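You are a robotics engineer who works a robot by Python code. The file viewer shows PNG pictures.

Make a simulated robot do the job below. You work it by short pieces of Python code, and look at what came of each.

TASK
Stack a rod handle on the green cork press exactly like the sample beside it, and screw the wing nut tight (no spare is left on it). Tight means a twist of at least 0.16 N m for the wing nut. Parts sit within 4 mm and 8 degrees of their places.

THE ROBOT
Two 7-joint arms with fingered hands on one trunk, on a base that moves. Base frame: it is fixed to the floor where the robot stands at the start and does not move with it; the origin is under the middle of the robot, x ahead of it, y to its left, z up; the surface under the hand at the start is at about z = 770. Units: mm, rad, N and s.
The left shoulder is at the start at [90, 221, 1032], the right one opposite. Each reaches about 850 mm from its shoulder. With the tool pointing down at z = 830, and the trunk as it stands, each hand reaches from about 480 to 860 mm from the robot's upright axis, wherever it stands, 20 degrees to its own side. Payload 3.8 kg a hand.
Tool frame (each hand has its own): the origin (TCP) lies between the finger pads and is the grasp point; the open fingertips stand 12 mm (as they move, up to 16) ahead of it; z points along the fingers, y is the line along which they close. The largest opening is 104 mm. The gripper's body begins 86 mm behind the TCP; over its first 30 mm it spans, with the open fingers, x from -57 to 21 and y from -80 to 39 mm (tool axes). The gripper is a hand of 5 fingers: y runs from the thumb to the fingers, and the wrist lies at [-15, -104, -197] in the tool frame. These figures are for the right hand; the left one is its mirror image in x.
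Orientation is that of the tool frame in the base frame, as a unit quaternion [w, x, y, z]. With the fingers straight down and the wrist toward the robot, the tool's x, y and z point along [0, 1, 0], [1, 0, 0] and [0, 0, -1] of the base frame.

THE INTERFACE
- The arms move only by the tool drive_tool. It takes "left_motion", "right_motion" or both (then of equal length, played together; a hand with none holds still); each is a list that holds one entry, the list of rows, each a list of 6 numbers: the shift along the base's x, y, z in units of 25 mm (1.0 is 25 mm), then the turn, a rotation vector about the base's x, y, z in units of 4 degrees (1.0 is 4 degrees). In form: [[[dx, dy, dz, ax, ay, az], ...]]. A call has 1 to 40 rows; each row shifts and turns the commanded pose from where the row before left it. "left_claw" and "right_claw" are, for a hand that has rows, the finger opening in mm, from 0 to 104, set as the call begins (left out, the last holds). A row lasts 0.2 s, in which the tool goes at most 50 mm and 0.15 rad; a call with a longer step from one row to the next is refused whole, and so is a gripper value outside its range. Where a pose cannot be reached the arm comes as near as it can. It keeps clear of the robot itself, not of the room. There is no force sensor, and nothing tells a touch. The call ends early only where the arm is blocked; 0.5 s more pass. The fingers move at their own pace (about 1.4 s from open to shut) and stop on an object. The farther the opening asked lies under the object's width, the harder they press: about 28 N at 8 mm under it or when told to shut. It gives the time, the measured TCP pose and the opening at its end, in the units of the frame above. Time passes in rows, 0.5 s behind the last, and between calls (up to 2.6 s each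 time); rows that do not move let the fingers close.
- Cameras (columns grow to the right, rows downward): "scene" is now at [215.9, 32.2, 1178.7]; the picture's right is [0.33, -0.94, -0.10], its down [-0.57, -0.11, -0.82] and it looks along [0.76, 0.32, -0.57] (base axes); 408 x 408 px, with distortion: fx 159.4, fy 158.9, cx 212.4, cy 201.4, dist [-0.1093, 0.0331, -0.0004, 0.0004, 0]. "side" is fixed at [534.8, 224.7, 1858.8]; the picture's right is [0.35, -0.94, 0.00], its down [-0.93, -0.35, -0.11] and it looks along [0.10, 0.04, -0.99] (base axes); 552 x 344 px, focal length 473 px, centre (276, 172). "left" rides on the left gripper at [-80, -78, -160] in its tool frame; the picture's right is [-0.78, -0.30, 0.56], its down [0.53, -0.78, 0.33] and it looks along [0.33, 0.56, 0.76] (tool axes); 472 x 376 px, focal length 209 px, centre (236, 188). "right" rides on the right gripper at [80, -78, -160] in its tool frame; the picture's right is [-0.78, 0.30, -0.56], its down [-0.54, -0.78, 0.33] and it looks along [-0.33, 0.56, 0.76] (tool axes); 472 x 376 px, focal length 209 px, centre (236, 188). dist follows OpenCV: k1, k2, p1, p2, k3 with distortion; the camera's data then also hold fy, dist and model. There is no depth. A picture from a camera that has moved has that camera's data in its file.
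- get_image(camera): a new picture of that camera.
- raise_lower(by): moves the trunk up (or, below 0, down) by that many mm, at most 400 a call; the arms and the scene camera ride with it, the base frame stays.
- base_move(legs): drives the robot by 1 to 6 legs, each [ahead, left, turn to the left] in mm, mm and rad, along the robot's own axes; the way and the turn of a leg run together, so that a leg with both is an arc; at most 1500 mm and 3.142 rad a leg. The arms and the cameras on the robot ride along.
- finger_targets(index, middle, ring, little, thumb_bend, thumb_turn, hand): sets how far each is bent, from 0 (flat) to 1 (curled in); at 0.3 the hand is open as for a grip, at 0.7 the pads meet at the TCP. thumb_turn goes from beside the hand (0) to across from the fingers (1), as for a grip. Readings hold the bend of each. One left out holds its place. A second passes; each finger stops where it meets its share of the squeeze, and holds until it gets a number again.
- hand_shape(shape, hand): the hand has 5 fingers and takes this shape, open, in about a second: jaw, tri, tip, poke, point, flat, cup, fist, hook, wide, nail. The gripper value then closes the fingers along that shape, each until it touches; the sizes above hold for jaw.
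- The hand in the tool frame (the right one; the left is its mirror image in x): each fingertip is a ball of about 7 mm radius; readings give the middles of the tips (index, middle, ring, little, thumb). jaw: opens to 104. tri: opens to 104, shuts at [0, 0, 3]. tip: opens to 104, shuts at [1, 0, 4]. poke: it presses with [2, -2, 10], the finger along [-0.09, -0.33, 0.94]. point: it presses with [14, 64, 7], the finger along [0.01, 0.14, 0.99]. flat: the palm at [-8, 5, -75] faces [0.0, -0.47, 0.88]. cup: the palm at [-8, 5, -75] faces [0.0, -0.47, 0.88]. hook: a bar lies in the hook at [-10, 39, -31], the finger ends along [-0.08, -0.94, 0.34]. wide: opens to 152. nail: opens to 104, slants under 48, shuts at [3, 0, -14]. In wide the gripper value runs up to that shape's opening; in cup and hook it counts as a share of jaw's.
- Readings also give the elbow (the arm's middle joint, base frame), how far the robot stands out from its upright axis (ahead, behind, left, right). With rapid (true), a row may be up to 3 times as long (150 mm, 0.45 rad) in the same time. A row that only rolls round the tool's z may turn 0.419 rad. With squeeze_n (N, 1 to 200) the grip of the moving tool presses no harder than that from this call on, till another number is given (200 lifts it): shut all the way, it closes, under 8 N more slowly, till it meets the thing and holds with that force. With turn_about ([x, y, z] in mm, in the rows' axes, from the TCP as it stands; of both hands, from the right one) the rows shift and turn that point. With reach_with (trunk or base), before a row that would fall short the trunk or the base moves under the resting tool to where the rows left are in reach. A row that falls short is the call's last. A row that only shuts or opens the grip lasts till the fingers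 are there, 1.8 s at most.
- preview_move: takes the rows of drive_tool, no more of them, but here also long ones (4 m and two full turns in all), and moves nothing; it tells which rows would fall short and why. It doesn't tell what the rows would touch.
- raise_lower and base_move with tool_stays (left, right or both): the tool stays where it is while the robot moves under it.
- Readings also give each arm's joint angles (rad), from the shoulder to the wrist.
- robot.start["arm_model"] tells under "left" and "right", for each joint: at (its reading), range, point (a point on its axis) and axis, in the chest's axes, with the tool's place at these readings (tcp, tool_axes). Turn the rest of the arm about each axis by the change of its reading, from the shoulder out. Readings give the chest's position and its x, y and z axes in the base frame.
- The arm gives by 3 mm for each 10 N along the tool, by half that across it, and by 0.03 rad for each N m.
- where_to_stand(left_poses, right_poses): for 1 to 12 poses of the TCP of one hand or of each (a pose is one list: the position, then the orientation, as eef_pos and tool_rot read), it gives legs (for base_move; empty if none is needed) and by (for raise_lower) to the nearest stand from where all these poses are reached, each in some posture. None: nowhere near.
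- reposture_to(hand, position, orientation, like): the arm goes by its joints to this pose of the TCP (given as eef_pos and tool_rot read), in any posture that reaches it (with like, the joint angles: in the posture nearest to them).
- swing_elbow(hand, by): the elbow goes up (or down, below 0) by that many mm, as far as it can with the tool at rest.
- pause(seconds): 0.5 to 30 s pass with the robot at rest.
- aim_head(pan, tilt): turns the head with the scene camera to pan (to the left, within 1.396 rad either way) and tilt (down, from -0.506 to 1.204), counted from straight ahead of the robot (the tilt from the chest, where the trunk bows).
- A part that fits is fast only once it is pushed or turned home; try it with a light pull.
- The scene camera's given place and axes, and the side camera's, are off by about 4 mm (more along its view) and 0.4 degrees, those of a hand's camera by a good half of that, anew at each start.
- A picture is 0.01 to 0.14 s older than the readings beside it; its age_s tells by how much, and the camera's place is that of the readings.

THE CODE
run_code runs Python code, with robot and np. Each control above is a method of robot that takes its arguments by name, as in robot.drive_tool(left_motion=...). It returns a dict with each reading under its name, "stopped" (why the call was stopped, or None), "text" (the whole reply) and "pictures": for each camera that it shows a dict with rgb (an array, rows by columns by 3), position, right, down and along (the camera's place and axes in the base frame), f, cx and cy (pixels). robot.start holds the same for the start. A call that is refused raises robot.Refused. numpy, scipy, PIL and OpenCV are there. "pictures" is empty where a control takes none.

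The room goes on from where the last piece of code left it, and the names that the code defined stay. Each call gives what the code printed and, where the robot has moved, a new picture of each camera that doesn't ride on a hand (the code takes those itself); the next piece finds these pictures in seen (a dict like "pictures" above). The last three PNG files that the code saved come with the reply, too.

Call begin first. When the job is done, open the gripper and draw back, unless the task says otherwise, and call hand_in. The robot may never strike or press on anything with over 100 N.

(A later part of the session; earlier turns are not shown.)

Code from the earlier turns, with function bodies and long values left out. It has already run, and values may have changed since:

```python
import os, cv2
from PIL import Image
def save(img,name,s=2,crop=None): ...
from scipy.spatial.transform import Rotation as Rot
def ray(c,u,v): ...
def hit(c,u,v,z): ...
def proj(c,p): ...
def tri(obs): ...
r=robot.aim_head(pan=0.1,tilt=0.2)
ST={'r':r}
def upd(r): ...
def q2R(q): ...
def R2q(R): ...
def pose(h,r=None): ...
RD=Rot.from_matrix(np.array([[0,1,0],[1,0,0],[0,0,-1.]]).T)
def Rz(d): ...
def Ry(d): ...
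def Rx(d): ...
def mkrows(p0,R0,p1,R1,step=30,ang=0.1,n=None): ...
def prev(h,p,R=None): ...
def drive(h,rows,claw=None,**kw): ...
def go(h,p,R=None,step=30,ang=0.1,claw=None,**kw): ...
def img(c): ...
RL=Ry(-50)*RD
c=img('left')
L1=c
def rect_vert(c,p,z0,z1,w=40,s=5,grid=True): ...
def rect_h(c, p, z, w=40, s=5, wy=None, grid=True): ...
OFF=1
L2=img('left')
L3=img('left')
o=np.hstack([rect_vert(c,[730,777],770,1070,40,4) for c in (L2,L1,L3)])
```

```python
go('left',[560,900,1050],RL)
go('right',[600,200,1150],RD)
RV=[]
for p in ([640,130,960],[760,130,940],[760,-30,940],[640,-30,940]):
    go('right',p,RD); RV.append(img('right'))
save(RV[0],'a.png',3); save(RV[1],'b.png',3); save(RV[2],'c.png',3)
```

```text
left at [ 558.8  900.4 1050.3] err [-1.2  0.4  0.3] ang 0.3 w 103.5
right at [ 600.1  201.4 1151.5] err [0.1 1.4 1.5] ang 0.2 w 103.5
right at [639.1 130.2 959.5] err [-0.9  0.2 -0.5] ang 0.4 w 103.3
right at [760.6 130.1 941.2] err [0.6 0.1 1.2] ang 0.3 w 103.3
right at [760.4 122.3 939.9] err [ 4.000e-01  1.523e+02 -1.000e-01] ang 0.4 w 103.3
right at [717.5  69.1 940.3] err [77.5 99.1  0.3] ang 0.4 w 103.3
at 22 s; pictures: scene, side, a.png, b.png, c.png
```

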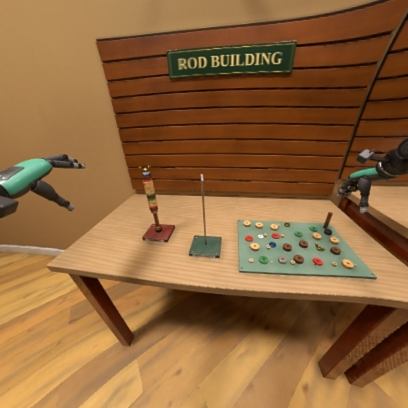

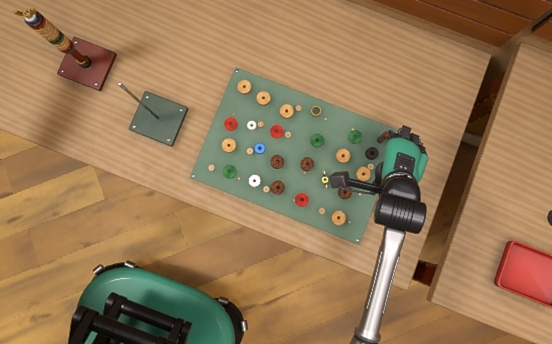

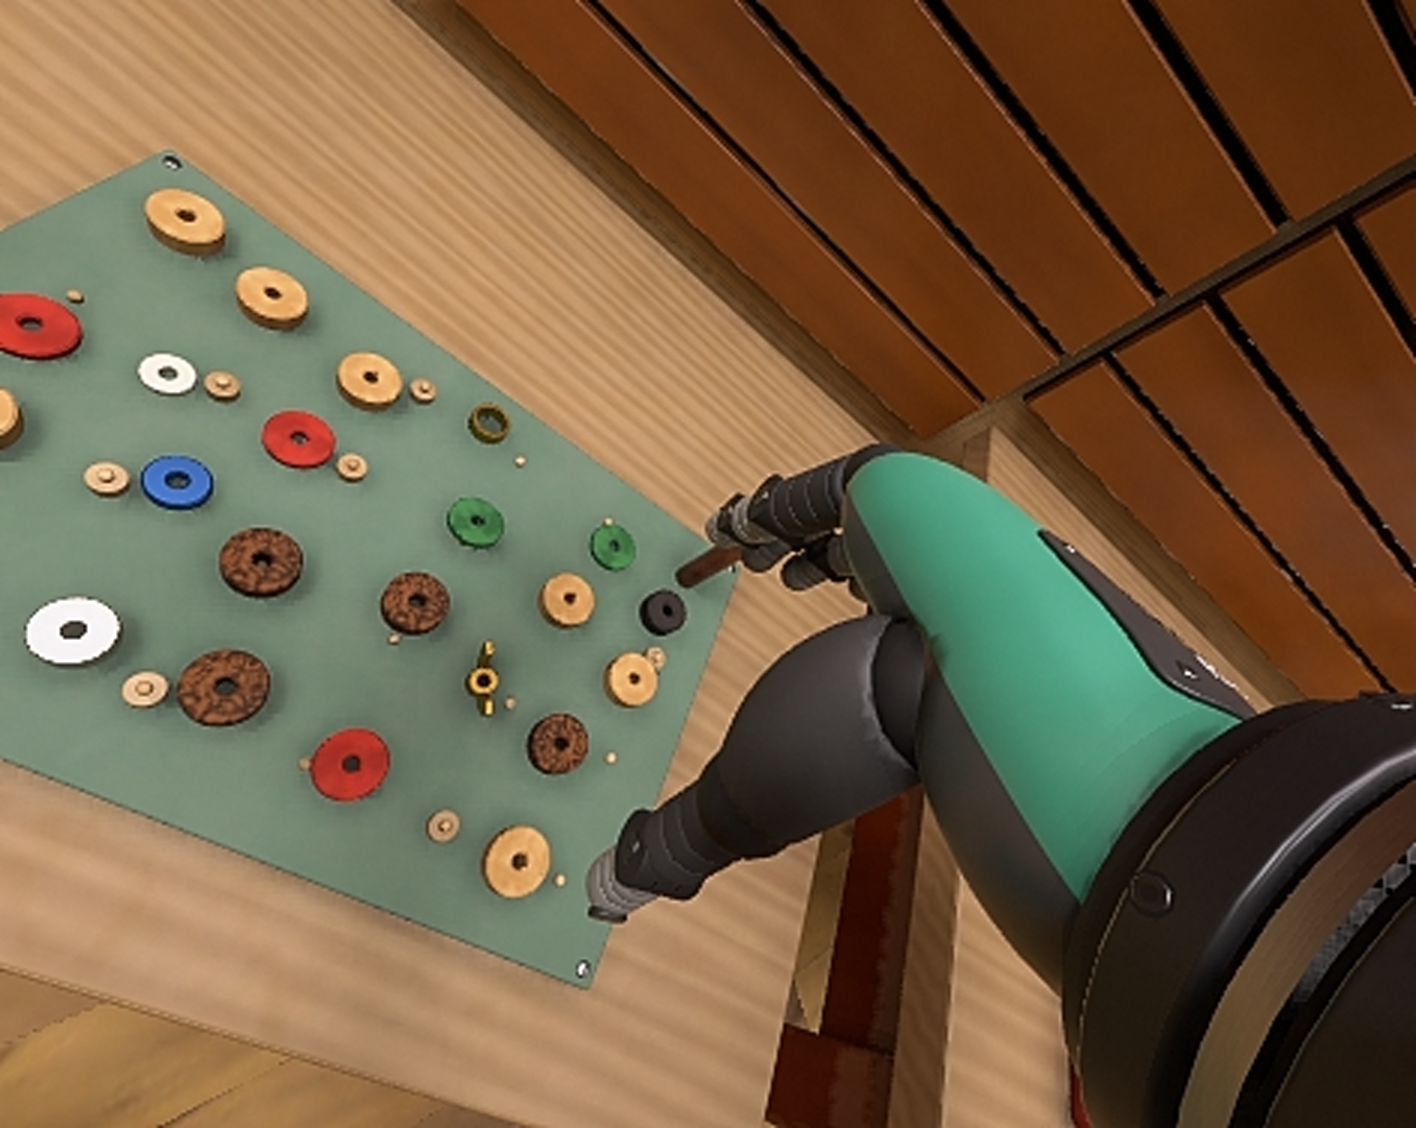

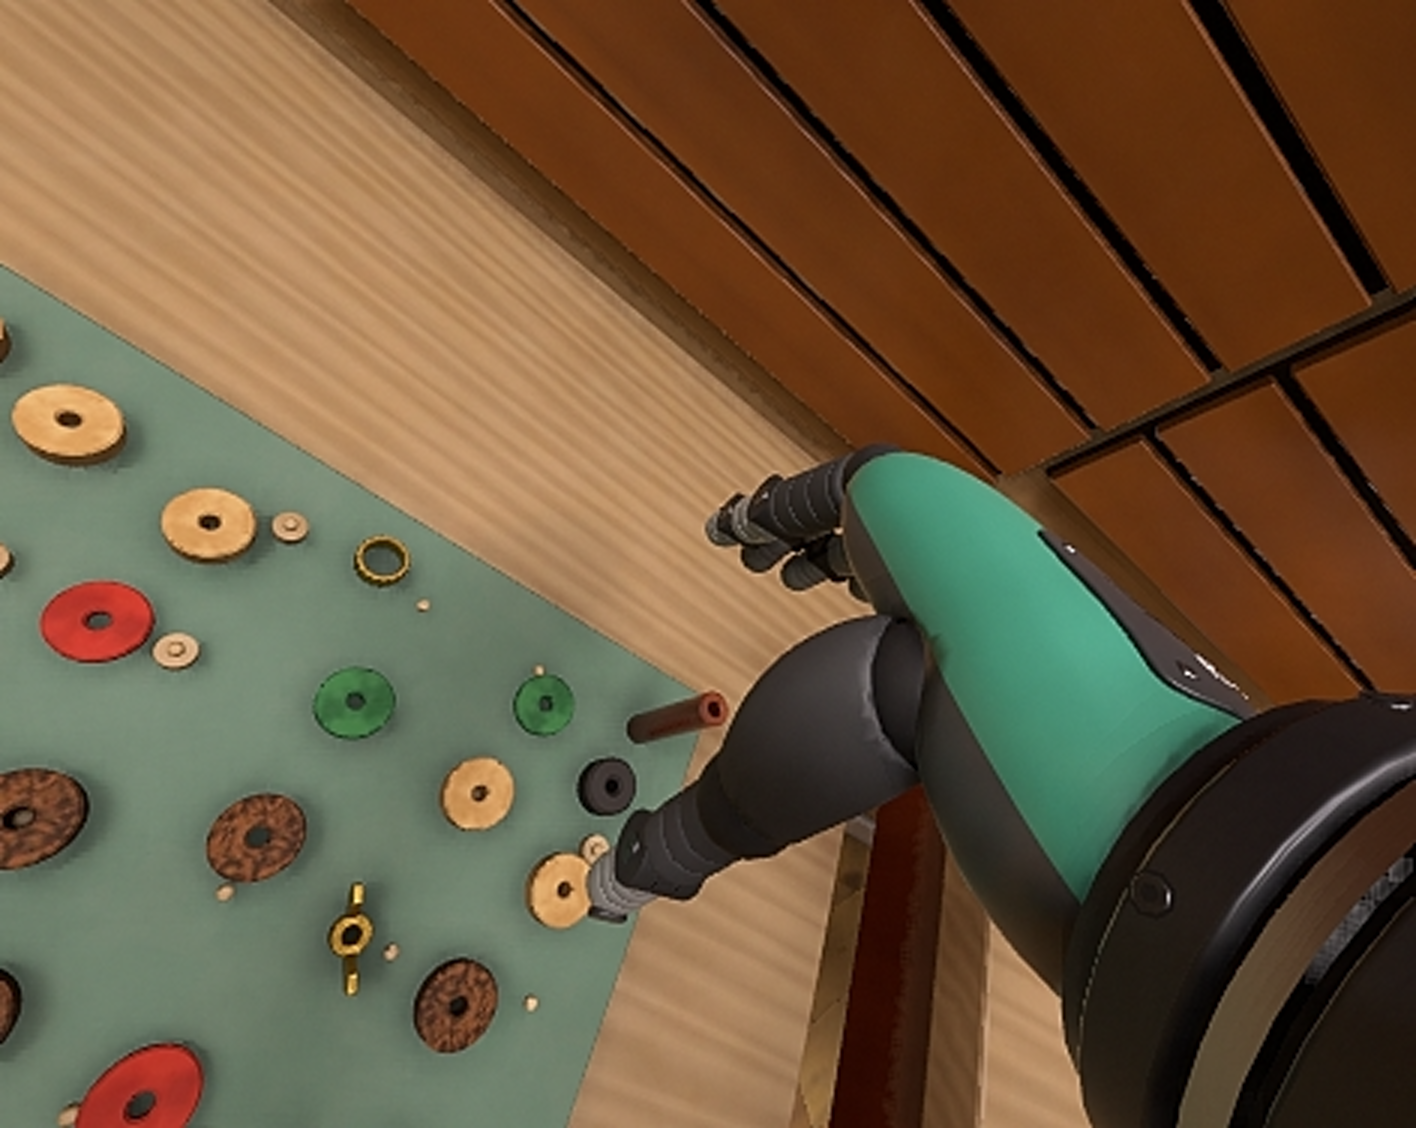

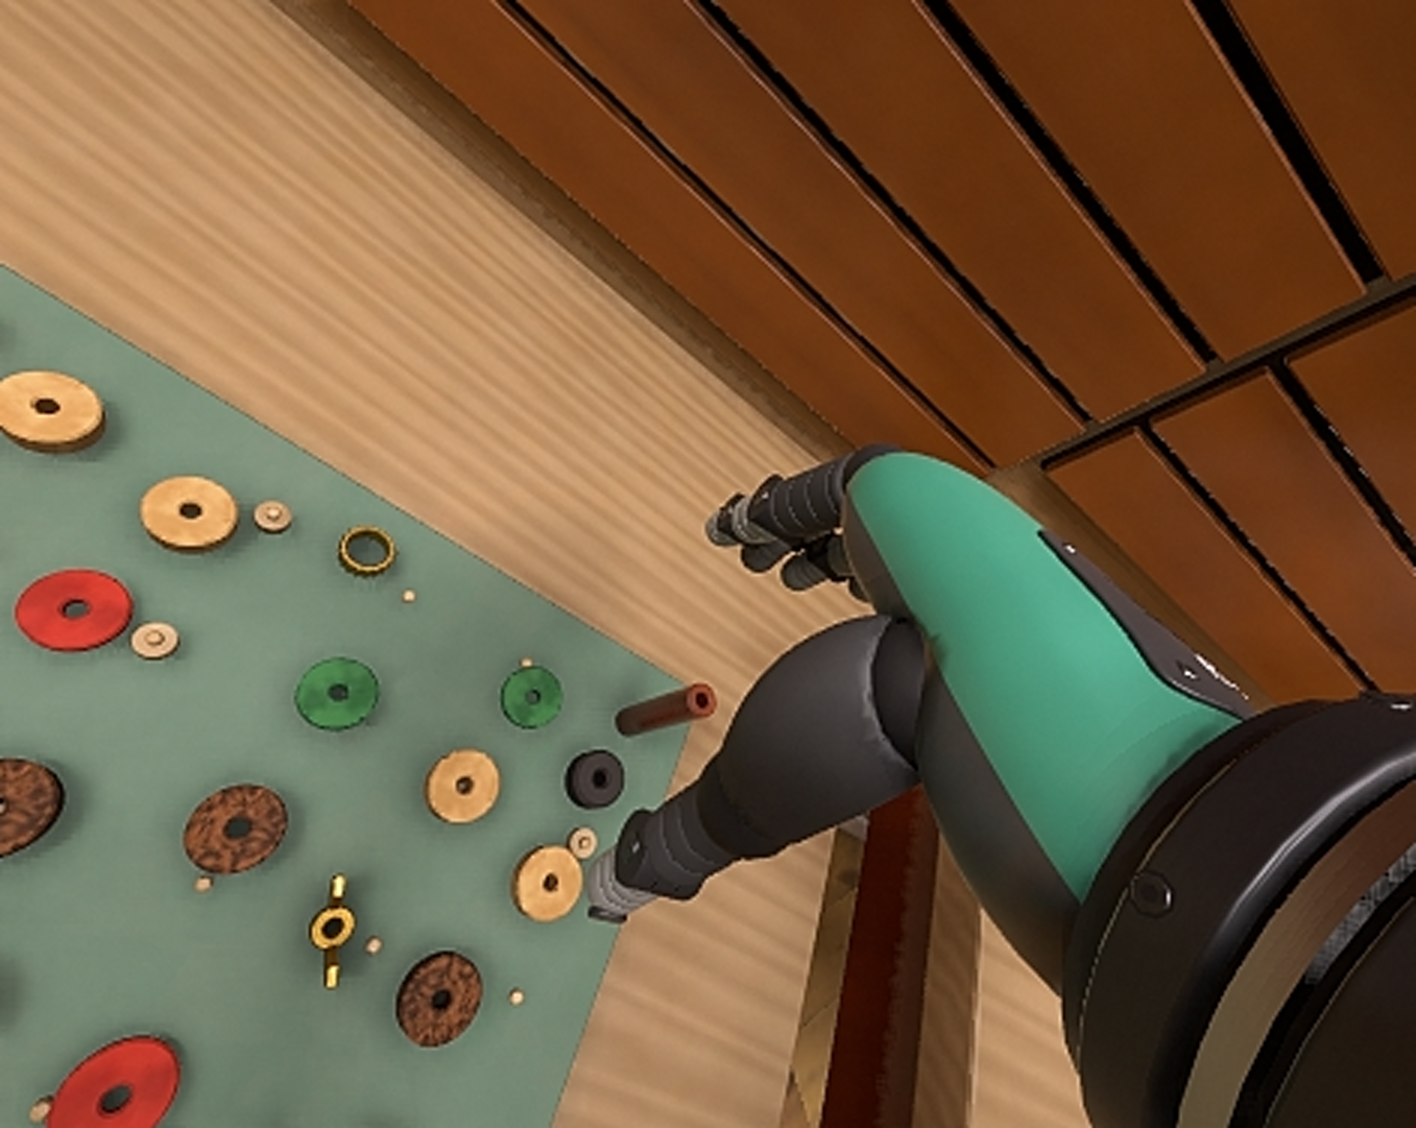

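```python
go('right',[560,200,1050],RD)
go('left',[500,900,1100],RL)
r=upd(robot.base_move(legs=[[100,-30,0]]))
r=upd(robot.raise_lower(by=80)); print(r['text'])
for p,yw in (([803,64,800],-15),([770,80,780],0),([598,96,780],0),([815,410,780],20),([600,370,780],20),([667,566,1100],40),([667,566,1100],0),([667,566,1140],80)):
    print(p,yw); prev('right',p,Rz(yw)*RD)
```

```text
right at [ 559.9  200.6 1049.7] err [-0.1  0.6 -0.3] ang 0.2 w 103.3
left at [ 501.2  900.1 1100. ] err [1.2 0.1 0. ] ang 0.1 w 103.5
t: 28.4
left_eef_pos: [601.3, 870.6, 1177.9]
left_tool_rot: [0.298, 0.641, 0.642, 0.298]
left_width: 103.5
left_shape: jaw
left_bend: [0.3, 0.3, 0.3, 0.3, 0.3, 0.97]
left_fingertips: [[-5.6, 57.8, 3.1], [10.8, 58.4, 4.0], [28.1, 59.6, 0.0], [43.3, 57.2, -19.6], [0.2, -59.3, 1.4]]
left_joint angles: [1.419, 2.018, -0.998, 2.232, 0.895, -0.337, 0.949]
left_elbow: [65.1, 947.8, 1174.4]
right_eef_pos: [661.1, 170.6, 1128.2]
right_tool_rot: [0.001, 0.706, 0.708, -0.002]
right_width: 103.3
right_shape: jaw
right_bend: [0.3, 0.3, 0.3, 0.3, 0.3, 0.97]
right_fingertips: [[6.1, 57.9, 3.3], [-10.2, 58.7, 3.7], [-28.5, 59.3, 0.2], [-43.4, 57.2, -18.8], [-0.3, -58.6, 1.6]]
right_joint angles: [1.826, 1.037, -1.1, 1.716, -1.845, 1.592, -2.534]
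right_elbow: [327.0, -6.6, 1155.9]
trunk travel left (down, up): [-205.0, 251.0]
robot x, y, heading: [105.6, 450.4, 0.002]
stands out: [636.0, 378.0, 563.0, 534.0]
chest position: [119.0, 450.0, 1133.0]
chest axes: [[0.9865, 0.0015, -0.1639], [-0.0015, 1.0, -0.0001], [0.1639, 0.0003, 0.9865]]
head pan, tilt: [0.098, 0.201]
[803, 64, 800] -15
every row is in reach
right fingertips at the last pose, as now bent (base frame): [[860.0, 55.0, 799.0], [857.0, 38.0, 798.0], [852.0, 22.0, 802.0], [847.0, 8.0, 820.0], [746.0, 79.0, 799.0]]
[770, 80, 780] 0
every row is in reach
right fingertips at the last pose, as now bent (base frame): [[827.0, 85.0, 779.0], [828.0, 68.0, 778.0], [828.0, 51.0, 782.0], [826.0, 36.0, 801.0], [710.0, 79.0, 779.0]]
[598, 96, 780] 0
every row is in reach
right fingertips at the last pose, as now bent (base frame): [[656.0, 101.0, 779.0], [657.0, 84.0, 778.0], [656.0, 67.0, 782.0], [654.0, 52.0, 801.0], [539.0, 95.0, 779.0]]
[815, 410, 780] 20
every row is in reach
right fingertips at the last pose, as now bent (base frame): [[867.0, 435.0, 779.0], [874.0, 419.0, 778.0], [880.0, 403.0, 782.0], [883.0, 388.0, 801.0], [759.0, 389.0, 780.0]]
[600, 370, 780] 20
every row is in reach
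right fingertips at the last pose, as now bent (base frame): [[652.0, 395.0, 779.0], [659.0, 379.0, 778.0], [665.0, 363.0, 782.0], [668.0, 348.0, 801.0], [544.0, 349.0, 780.0]]
[667, 566, 1100] 40
every row is in reach
right fingertips at the last pose, as now bent (base frame): [[707.0, 607.0, 1099.0], [719.0, 595.0, 1098.0], [730.0, 582.0, 1102.0], [738.0, 569.0, 1121.0], [622.0, 527.0, 1100.0]]
[667, 566, 1100] 0
every row is in reach
right fingertips at the last pose, as now bent (base frame): [[725.0, 571.0, 1099.0], [726.0, 554.0, 1098.0], [726.0, 537.0, 1102.0], [724.0, 522.0, 1121.0], [608.0, 565.0, 1100.0]]
[667, 566, 1140] 80
right hand would fall short: row 6, 7, 8, 9, 10 (row 6: joint 7 at its end (1 is at the shoulder); short by 6.0 mm and 0.017 rad; another posture of the arm reaches the last pose; with reach_with the robot looks for a place from which the rows are in reach)
right fingertips at the last pose, as now bent (base frame): [[671.0, 623.0, 1139.0], [688.0, 621.0, 1138.0], [704.0, 618.0, 1142.0], [719.0, 614.0, 1161.0], [656.0, 507.0, 1139.0]]
at 28 s; pictures: scene, side
```

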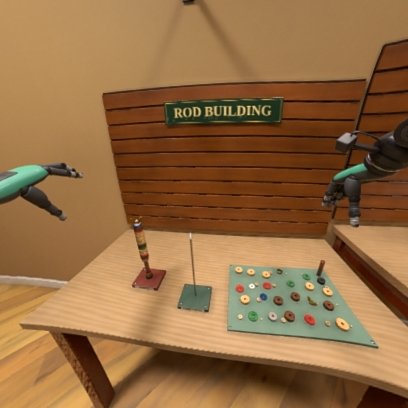

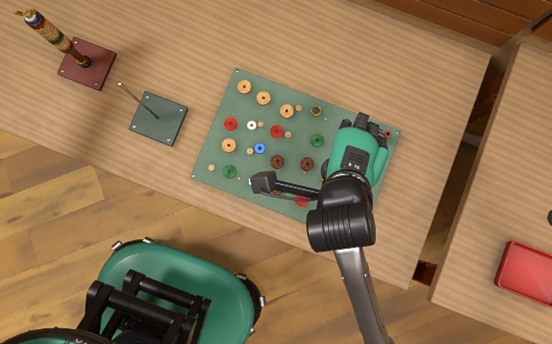

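```python
upd(robot.aim_head(pan=0.0,tilt=0.5))
go('right',[660,250,1000],RD)
Z=[[0,0,0,0,0,0]]
ims=[]
for sh in ('tri','tip','nail','jaw'):
    upd(robot.hand_shape(shape=sh,hand='right'))
    for w in (60,45,30,16):
        r=drive('right',Z,w); print(sh,w,r['right_width'],r['right_fingertips'],r['right_bend'])
        if w==30: ims.append(img('right')['rgb'][100:340,150:420])
save(np.vstack([np.hstack(ims[:2]),np.hstack(ims[2:])]),'a.png',2.5)
```

```text
right at [ 659.3  249.5 1000.7] err [-0.7 -0.5  0.7] ang 0.3 w 103.3
tri 60 57.7 [[8.8, 36.0, 4.0], [-9.3, 36.1, 4.4], [-25.6, -7.3, -55.9], [-35.9, -9.5, -61.8], [0.4, -35.6, 2.5]] [0.48, 0.47, 0.95, 0.96, 0.48, 1.0]
tri 45 44.0 [[9.6, 28.7, 4.3], [-8.1, 29.2, 3.9], [-25.5, -7.0, -54.2], [-35.9, -7.5, -61.2], [0.4, -29.3, 2.6]] [0.53, 0.53, 0.95, 0.96, 0.52, 1.0]
tri 30 29.9 [[9.2, 21.4, 3.8], [-8.2, 22.0, 4.3], [-25.3, -7.0, -56.1], [-37.2, -7.4, -62.1], [-0.3, -21.8, 3.4]] [0.59, 0.59, 0.95, 0.96, 0.58, 1.0]
tri 16 15.0 [[8.0, 11.7, 2.2], [-8.6, 11.7, 1.8], [-25.5, -7.3, -57.8], [-36.1, -8.3, -63.9], [1.3, -5.0, -0.5]] [0.68, 0.68, 0.97, 0.98, 0.65, 1.0]
tip 60 57.0 [[-0.3, 35.7, 4.5], [-9.3, -3.6, -47.5], [-24.7, -6.7, -55.1], [-37.4, -7.9, -62.3], [-0.8, -36.1, 3.2]] [0.48, 0.93, 0.95, 0.96, 0.47, 1.0]
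tip 45 44.3 [[0.0, 29.4, 2.7], [-9.3, -3.6, -47.5], [-25.0, -7.2, -55.7], [-37.4, -7.9, -62.3], [-0.7, -30.2, 3.8]] [0.52, 0.93, 0.95, 0.96, 0.52, 1.0]
tip 30 32.0 [[1.5, 21.7, 4.4], [-8.9, -3.7, -46.8], [-25.0, -7.2, -55.7], [-37.4, -7.9, -62.3], [0.0, -23.2, 3.0]] [0.59, 0.93, 0.95, 0.96, 0.57, 1.0]
tip 16 14.9 [[1.2, 15.3, 3.9], [-8.9, -3.7, -46.8], [-25.0, -7.2, -55.7], [-35.6, -8.1, -61.9], [-0.5, -15.2, 3.4]] [0.64, 0.93, 0.95, 0.96, 0.64, 1.0]
nail 60 60.3 [[0.0, 36.7, -4.4], [-8.9, -3.7, -46.8], [-25.0, -6.6, -55.4], [-35.6, -8.1, -61.9], [-1.1, -36.5, -4.8]] [0.51, 0.93, 0.95, 0.96, 0.38, 1.0]
nail 45 43.9 [[1.2, 29.0, -13.9], [-8.9, -3.7, -46.8], [-25.0, -6.6, -55.4], [-36.6, -8.1, -61.2], [1.2, -29.8, -14.2]] [0.62, 0.93, 0.95, 0.96, 0.4, 1.0]
nail 30 28.8 [[2.1, 19.6, -14.6], [-9.6, -3.9, -47.7], [-25.5, -6.8, -55.7], [-35.7, -7.8, -62.2], [1.6, -21.7, -16.6]] [0.71, 0.93, 0.96, 0.96, 0.5, 1.0]
nail 16 16.3 [[2.5, 15.0, -14.4], [-8.5, -3.9, -46.2], [-24.7, -7.1, -54.2], [-35.7, -7.8, -62.2], [1.3, -15.7, -14.8]] [0.73, 0.93, 0.95, 0.96, 0.5, 1.0]
jaw 60 59.4 [[6.2, 36.9, 4.1], [-10.7, 36.6, 4.0], [-27.0, 38.0, 0.4], [-42.9, 38.8, -12.6], [-0.4, -36.5, 3.3]] [0.47, 0.47, 0.47, 0.47, 0.47, 1.0]
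jaw 45 44.4 [[6.1, 28.2, 3.9], [-11.1, 29.2, 3.9], [-27.0, 30.3, 0.3], [-43.1, 31.4, -12.4], [-0.3, -28.8, 3.1]] [0.53, 0.53, 0.52, 0.53, 0.52, 1.0]
jaw 30 29.6 [[6.0, 20.9, 3.7], [-10.8, 22.2, 4.5], [-27.0, 23.2, 0.0], [-42.7, 24.9, -12.7], [0.6, -23.5, 2.8]] [0.59, 0.59, 0.58, 0.58, 0.59, 1.0]
jaw 16 14.2 [[6.2, 11.6, 4.3], [-11.0, 14.4, 3.5], [-27.6, 16.6, 0.1], [-42.4, 16.9, -12.0], [0.2, -8.0, 1.6]] [0.67, 0.65, 0.64, 0.64, 0.65, 1.0]
at 56 s; pictures: scene, side, a.png
```

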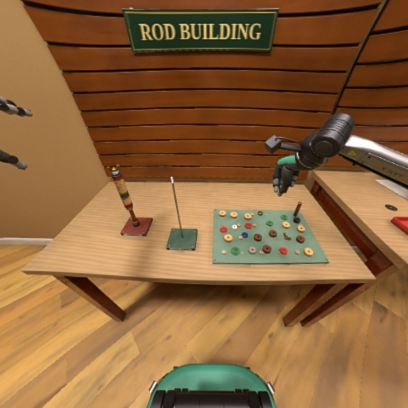

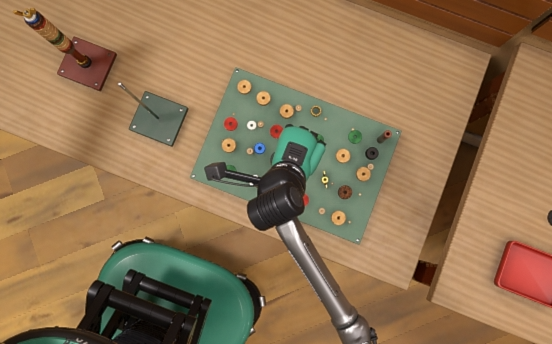

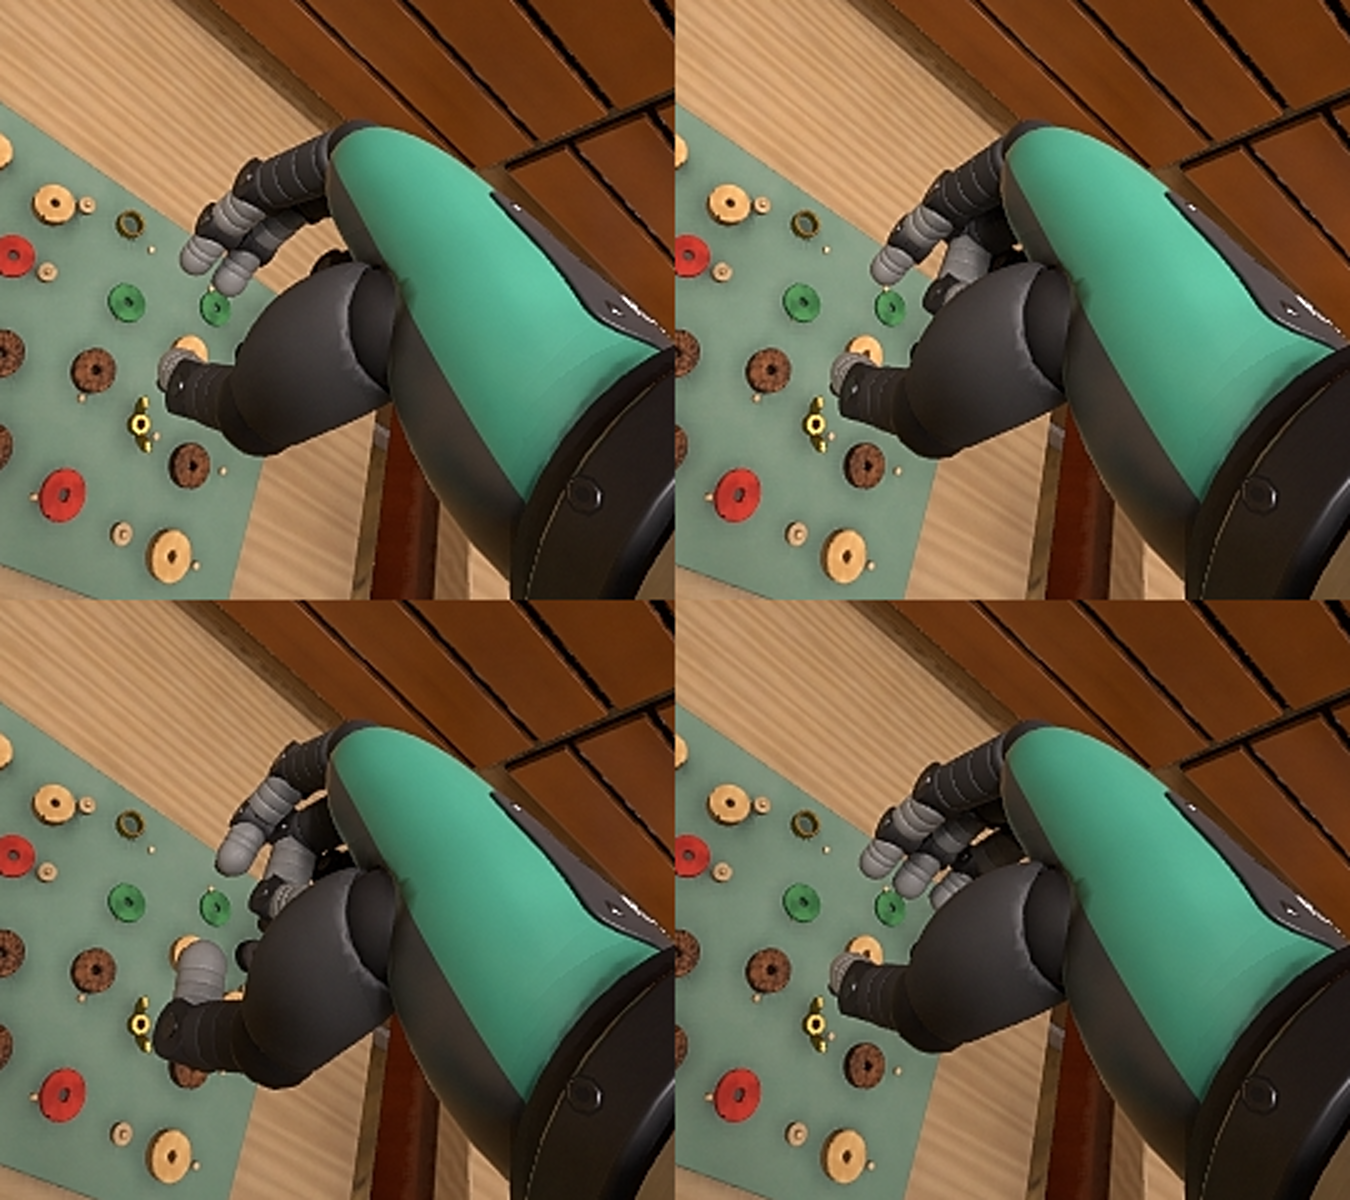

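```python
upd(robot.hand_shape(shape='tri',hand='right'))
drive('right',Z,50)
def shot(h):
    c=dict(img(h)); 
    c['tp'],c['tR']=pose(h)
    return c
VW=[]
for p,R in (([700,250,900],RD),([760,280,860],Rz(15)*RD),([660,300,860],Rz(35)*RD),([640,170,850],RD),([720,330,900],Rz(50)*RD),([740,150,900],Rz(-25)*RD),([650,60,900],Rz(-30)*RD),([790,60,910],Rz(-10)*RD),([700,150,900],Ry(-25)*RD),([720,200,880],Rx(20)*RD)):
    go('right',p,R); VW.append(shot('right'))
print(ST['last'].keys())
for c in VW:
    Ri=c['tR'].inv(); print(Ri.apply(c['position']-c['tp']).round(2),Ri.apply(c['along']).round(4),Ri.apply(c['right']).round(4))
Image.fromarray(np.vstack([np.hstack([v['rgb'] for v in VW[i:i+3]]) for i in (0,3,6)])).save('a.png')
Image.fromarray(rect_h(VW[0],[700,240],785,150,3.2,wy=220)).save('b.png')
```

```text
right at [701.7 248.9 899. ] err [ 1.7 -1.1 -1. ] ang 0.5 w 49.2
right at [761.  279.8 861. ] err [ 1.  -0.2  1. ] ang 0.2 w 49.2
right at [658.9 300.3 858.7] err [-1.1  0.3 -1.3] ang 0.5 w 49.2
right at [639.7 171.5 850.5] err [-0.3  1.5  0.5] ang 0.7 w 49.2
right at [698.2 286.8 885.8] err [-21.8 -43.2 -14.2] ang 13.5 w 49.2
right at [740.2 148.2 899.9] err [ 0.2 -1.8 -0.1] ang 0.3 w 49.2
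right at [648.4  60.2 900.5] err [-1.6  0.2  0.5] ang 0.5 w 49.2
right at [791.9  60.9 910.6] err [1.9 0.9 0.6] ang 0.1 w 49.2
right at [699.2 150.4 900.3] err [-0.8  0.4  0.3] ang 0.5 w 49.2
right at [720.9 199.8 879.9] err [ 0.9 -0.2 -0.1] ang 0.4 w 49.2
dict_keys(['stopped', 'text', 'taken', 'pictures'])
[  79.94  -79.04 -161.03] [-0.3343  0.5568  0.7603] [-0.7761  0.295  -0.5572]
[  80.5   -80.4  -159.83] [-0.336   0.5563  0.76  ] [-0.7755  0.2945 -0.5585]
[  81.51  -77.36 -160.95] [-0.3346  0.5547  0.7618] [-0.7771  0.2949 -0.5561]
[  78.46  -78.74 -159.3 ] [-0.3337  0.5564  0.7609] [-0.7756  0.2969 -0.5571]
[  80.82  -78.86 -161.16] [-0.3358  0.5554  0.7608] [-0.7764  0.2942 -0.5574]
[  79.92  -77.75 -162.4 ] [-0.3348  0.5554  0.7612] [-0.7754  0.2966 -0.5574]
[  81.07  -78.79 -160.34] [-0.334   0.5577  0.7599] [-0.7755  0.2957 -0.5578]
[  81.34  -78.78 -159.73] [-0.3342  0.5546  0.7621] [-0.7764  0.2964 -0.5561]
[  78.97  -77.18 -161.62] [-0.3342  0.5541  0.7624] [-0.7759  0.2974 -0.5564]
[  81.07  -78.71 -159.8 ] [-0.3341  0.555   0.7618] [-0.7779  0.294  -0.5553]
at 74 s; pictures: scene, side, a.png, b.png
```

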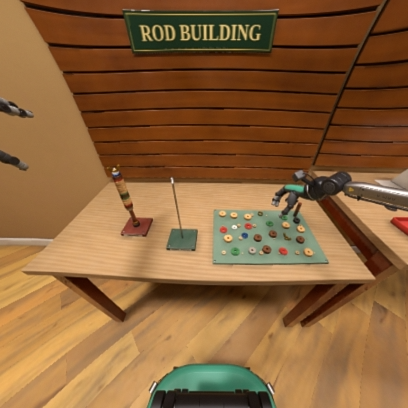

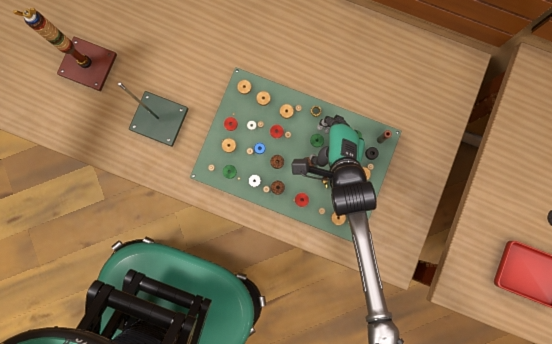

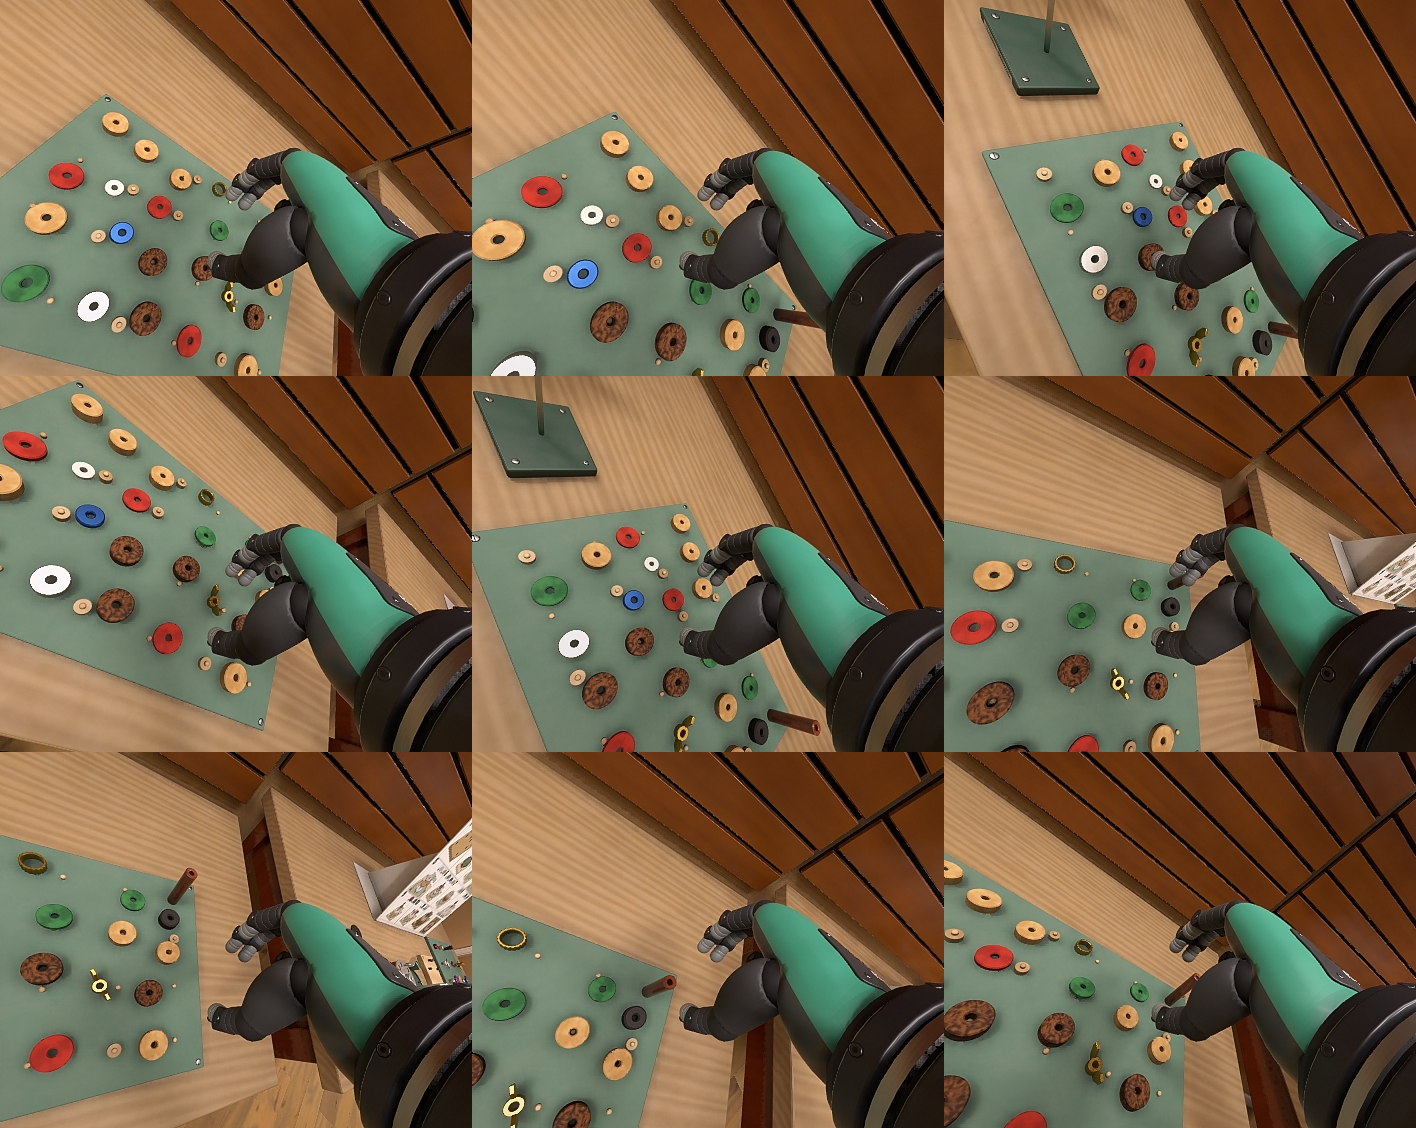

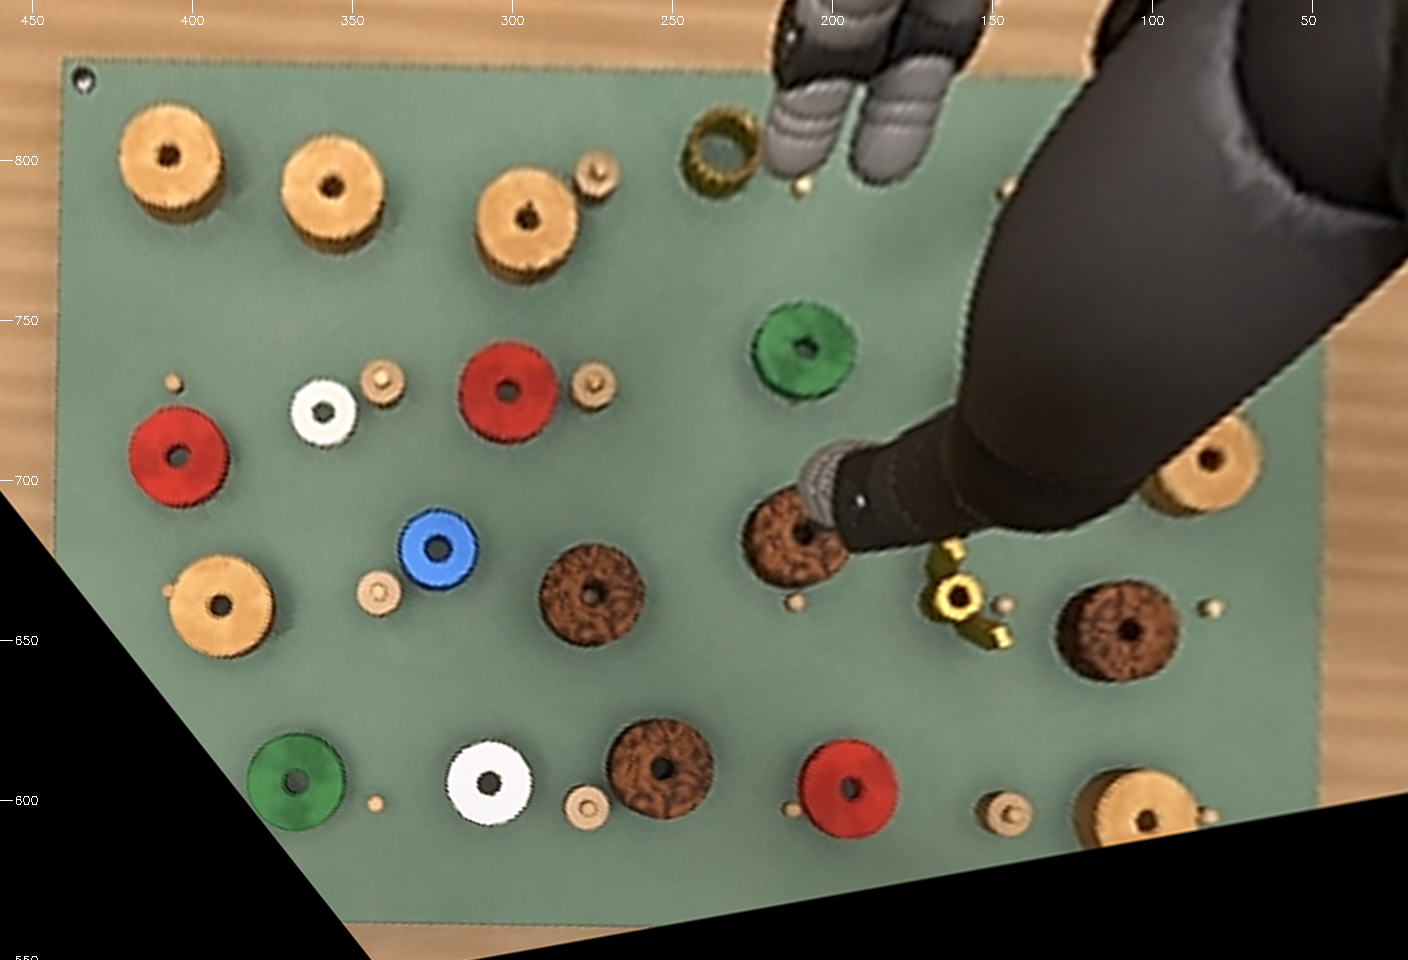

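```python
from scipy.optimize import least_squares
from scipy.ndimage import map_coordinates
def samp(c,Pn):
    uv=proj(c,Pn)-0.5*OFF
    a=c['rgb'].astype(np.float32)
    return np.stack([map_coordinates(a[...,k],[uv[...,1],uv[...,0]],order=1,mode='nearest') for k in range(3)],-1)
def fit_top(c,p,ro,ri=3.7,srch=6,feat=None,ex=np.array([1.,0,0]),ey=np.array([0,1.,0])):
    # brightness template match of the top annulus, then returns centre in plane
    feat=feat or (lambda a:a[...,0])
    th=np.linspace(0,2*np.pi,48,endpoint=False); U=np.cos(th)[:,None]*ex+np.sin(th)[:,None]*ey
    def score(q):
        q=np.asarray(q)[...,None,:]
        f=lambda r: feat(samp(c,q+r*U))
        s=np.clip(f(ro-0.8)-f(ro+0.8),-10,70).mean(-1)
        if ri: s=s+np.clip(f(ri+0.8)-f(ri-0.8),-10,70).mean(-1)*0.7
        return s
    p=np.array(p,float)
    for w,st in ((srch,0.5),(0.6,0.1)):
        g=np.arange(-w,w+1e-6,st); G=p+g[:,None,None]*ex+g[None,:,None]*ey
        s=score(G); i=np.unravel_index(s.argmax(),s.shape); p=G[i]
    return p,s.max()
parts=dict(c1=(801,407),c2=(792,356),c3=(782,295),c4=(661,391),c5=(740,140),c6=(707,82),c7=(594,102),
 r1=(707,404),r2=(728,301),r3=(603,195),g1=(606,368),g2=(741,209),g3=(782,125),b1=(664,275),b2=(610,253),b3=(683,210),b4=(653,107),
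 white=(721,359),blue=(678,323),hood=(605,307),black=(755,85),gold=(802,235),barrel=(803,64),nut=(663,160))
for k in ('c5','c6','g3','black'): 
    pass
Image.fromarray(rect_h(VW[6],[720,130],785,130,4,wy=130)).save('a.png')
Image.fromarray(rect_h(VW[7],[760,130],785,90,6,wy=110)).save('b.png')
```

```text
at 74 s; pictures: a.png, b.png
```

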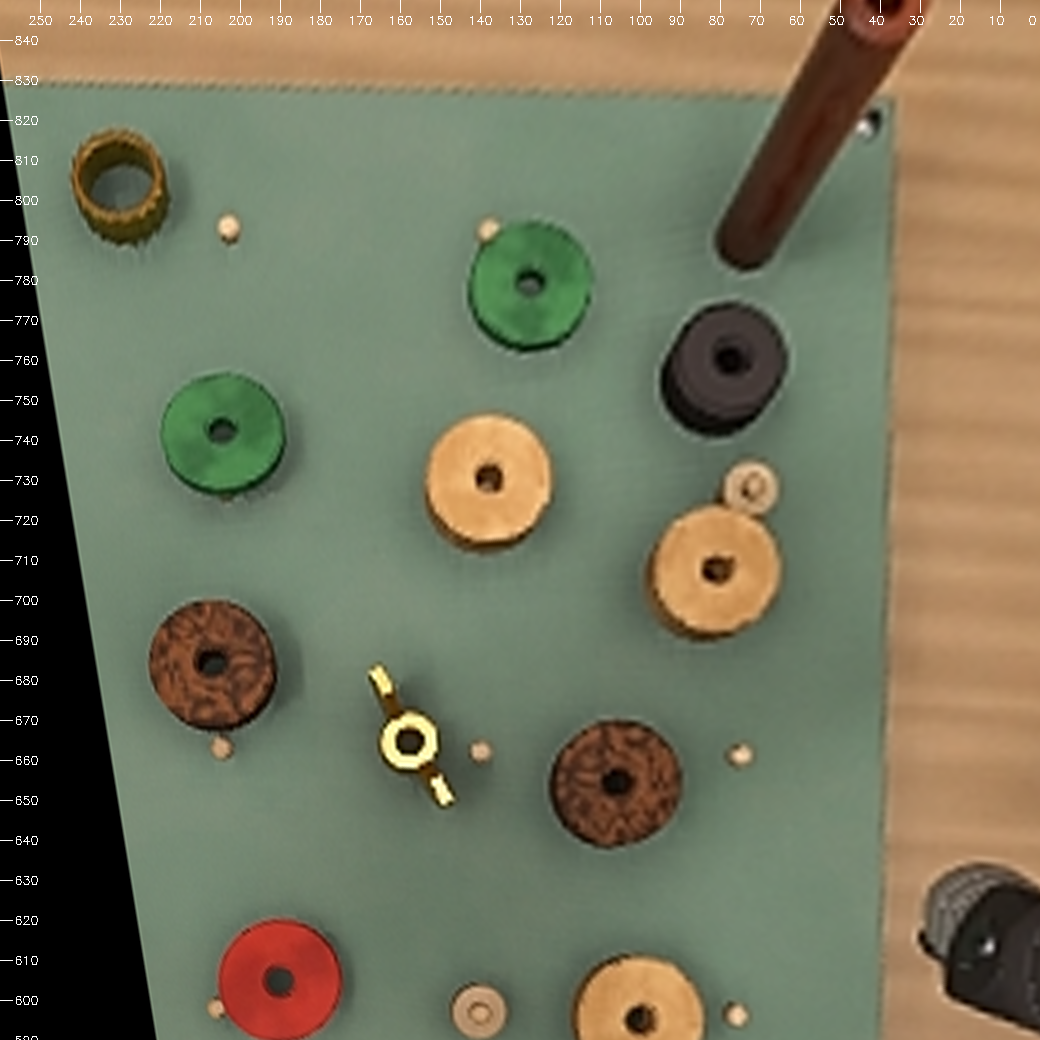

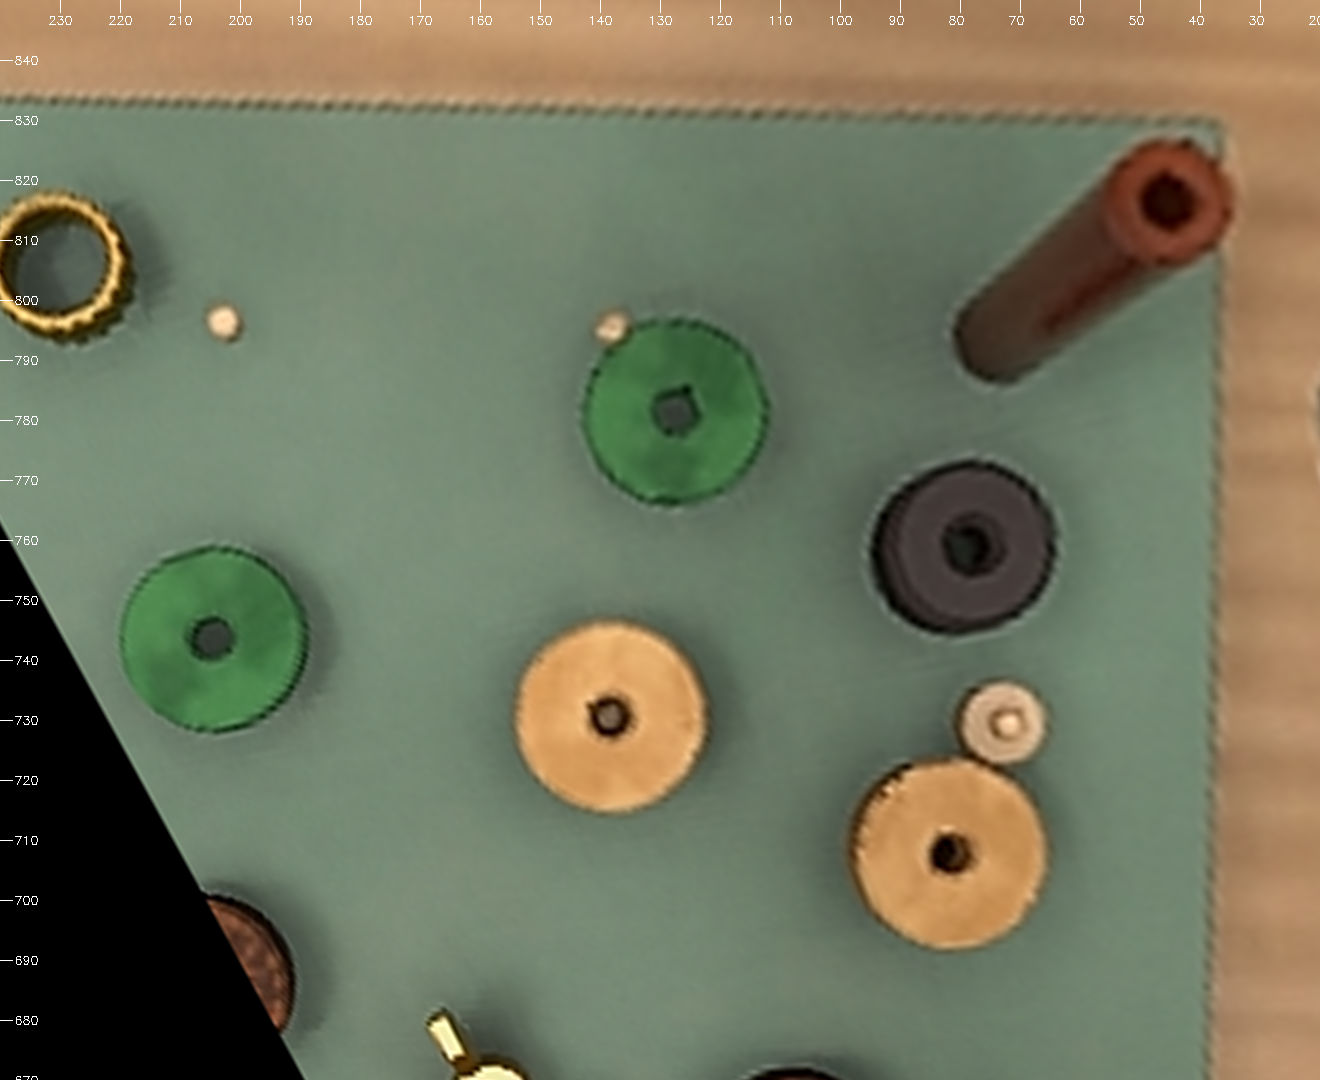

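```python
parts.update(c5=(730,138),c6=(707,81),g3=(780,127),black=(759,78),c7=(595,100),barrel=(794,73))
RO=dict(c=16,r=16,g=16,b=16,white=11,blue=12.5,hood=13.5,black=13.5)
def ro_of(k): return RO[k] if k in RO else RO[k[0]]
# hand mask in the right picture
hm=np.zeros((376,472),np.uint8); cv2.fillPoly(hm,[np.array([(200,290),(200,250),(222,200),(235,150),(300,140),(472,230),(472,376),(320,376),(290,290),(230,300)])],1)
def visible(c,p,m=20):
    for d in ((m,0),(-m,0),(0,m),(0,-m),(0,0)):
        u,v=proj(c,np.array(p)+[d[0],d[1],0])
        if not(2<u<469 and 2<v<373) or hm[int(v),int(u)]: return False
    return True
keys=['c1','c2','c3','c4','c5','c6','c7','r1','r2','r3','white','hood','blue']
X={k:np.array([*parts[k],783. if k[0] in 'ch' else 777.]) for k in keys}
def corr(c,he):
    B=np.stack([c['right'],c['down'],c['along']],1)
    B2=B@Rot.from_rotvec(he[3:6]/200).as_matrix()
    d=dict(c); d['position']=c['position']+B@he[:3]; d['right'],d['down'],d['along']=B2.T
    return d
HE=np.zeros(6)
for it in range(2):
    obs=[]
    for i,c0 in enumerate(VW):
        c=corr(c0,HE)
        for k in keys:
            if visible(c,X[k]):
                p,s=fit_top(c,X[k],ro_of(k),srch=7 if it==0 else 3,feat=(lambda a:a[...,2]) if k=='blue' else None)
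                if s>55: obs.append((i,k,proj(c,p)))
    def res(x):
        cs=[corr(c,x[:6]) for c in VW]; Xs=x[6:].reshape(-1,3)
        return np.r_[np.concatenate([proj(cs[i],Xs[keys.index(k)])-uv for i,k,uv in obs]),x[:3]/3*0.3,x[3:6]*0.3]
    o=least_squares(res,np.r_[HE,np.concatenate([X[k] for k in keys])],loss='soft_l1',f_scale=0.5)
    HE=o.x[:6]; X={k:o.x[6+3*j:9+3*j] for j,k in enumerate(keys)}
    e=o.fun[:-6].reshape(-1,2); print(len(obs),HE.round(2),e.std())
for i in range(len(VW)):
    m=[j for j,ob in enumerate(obs) if ob[0]==i]; print(i,len(m),e[m].mean(0).round(2),e[m].std(0).round(2))
for k in keys: print(k,X[k].round(1))
```

```text
58 [ 2.68 -0.42 -2.79 -0.02  0.75 -0.08] 0.44185842027447925
57 [ 2.93 -0.62 -2.69 -0.16  0.63 -0.04] 0.43359924221451784
0 10 [-0.23  0.4 ] [0.25 0.29]
1 8 [-0.28 -0.46] [0.29 0.22]
2 4 [0.3  0.93] [0.04 0.19]
3 8 [-0.14 -0.45] [0.3  0.28]
4 8 [-0.09  0.19] [0.16 0.24]
5 1 [0.39 0.5 ] [0. 0.]
6 3 [-0.05  0.32] [0.25 0.35]
7 2 [0.33 0.49] [0.06 0.38]
8 4 [ 0.18 -0.59] [0.13 0.44]
9 9 [ 0.34 -0.03] [0.2  0.19]
c1 [804.3 406.4 783.2]
c2 [794.  354.6 783.6]
c3 [783.8 292.7 783.7]
c4 [661.2 390.1 784.9]
c5 [729.5 135.6 786.3]
c6 [707.2  79.3 787.9]
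c7 [ -1242.6  -3767.  -14522.1]
r1 [710.3 405.9 778.7]
r2 [730.6 298.3 779.3]
r3 [603.1 189.4 783.9]
white [725.1 358.1 776.7]
hood [604.9 305.2 784.3]
blue [680.  320.6 778.9]
at 74 s; pictures: none, as the robot has not moved
```

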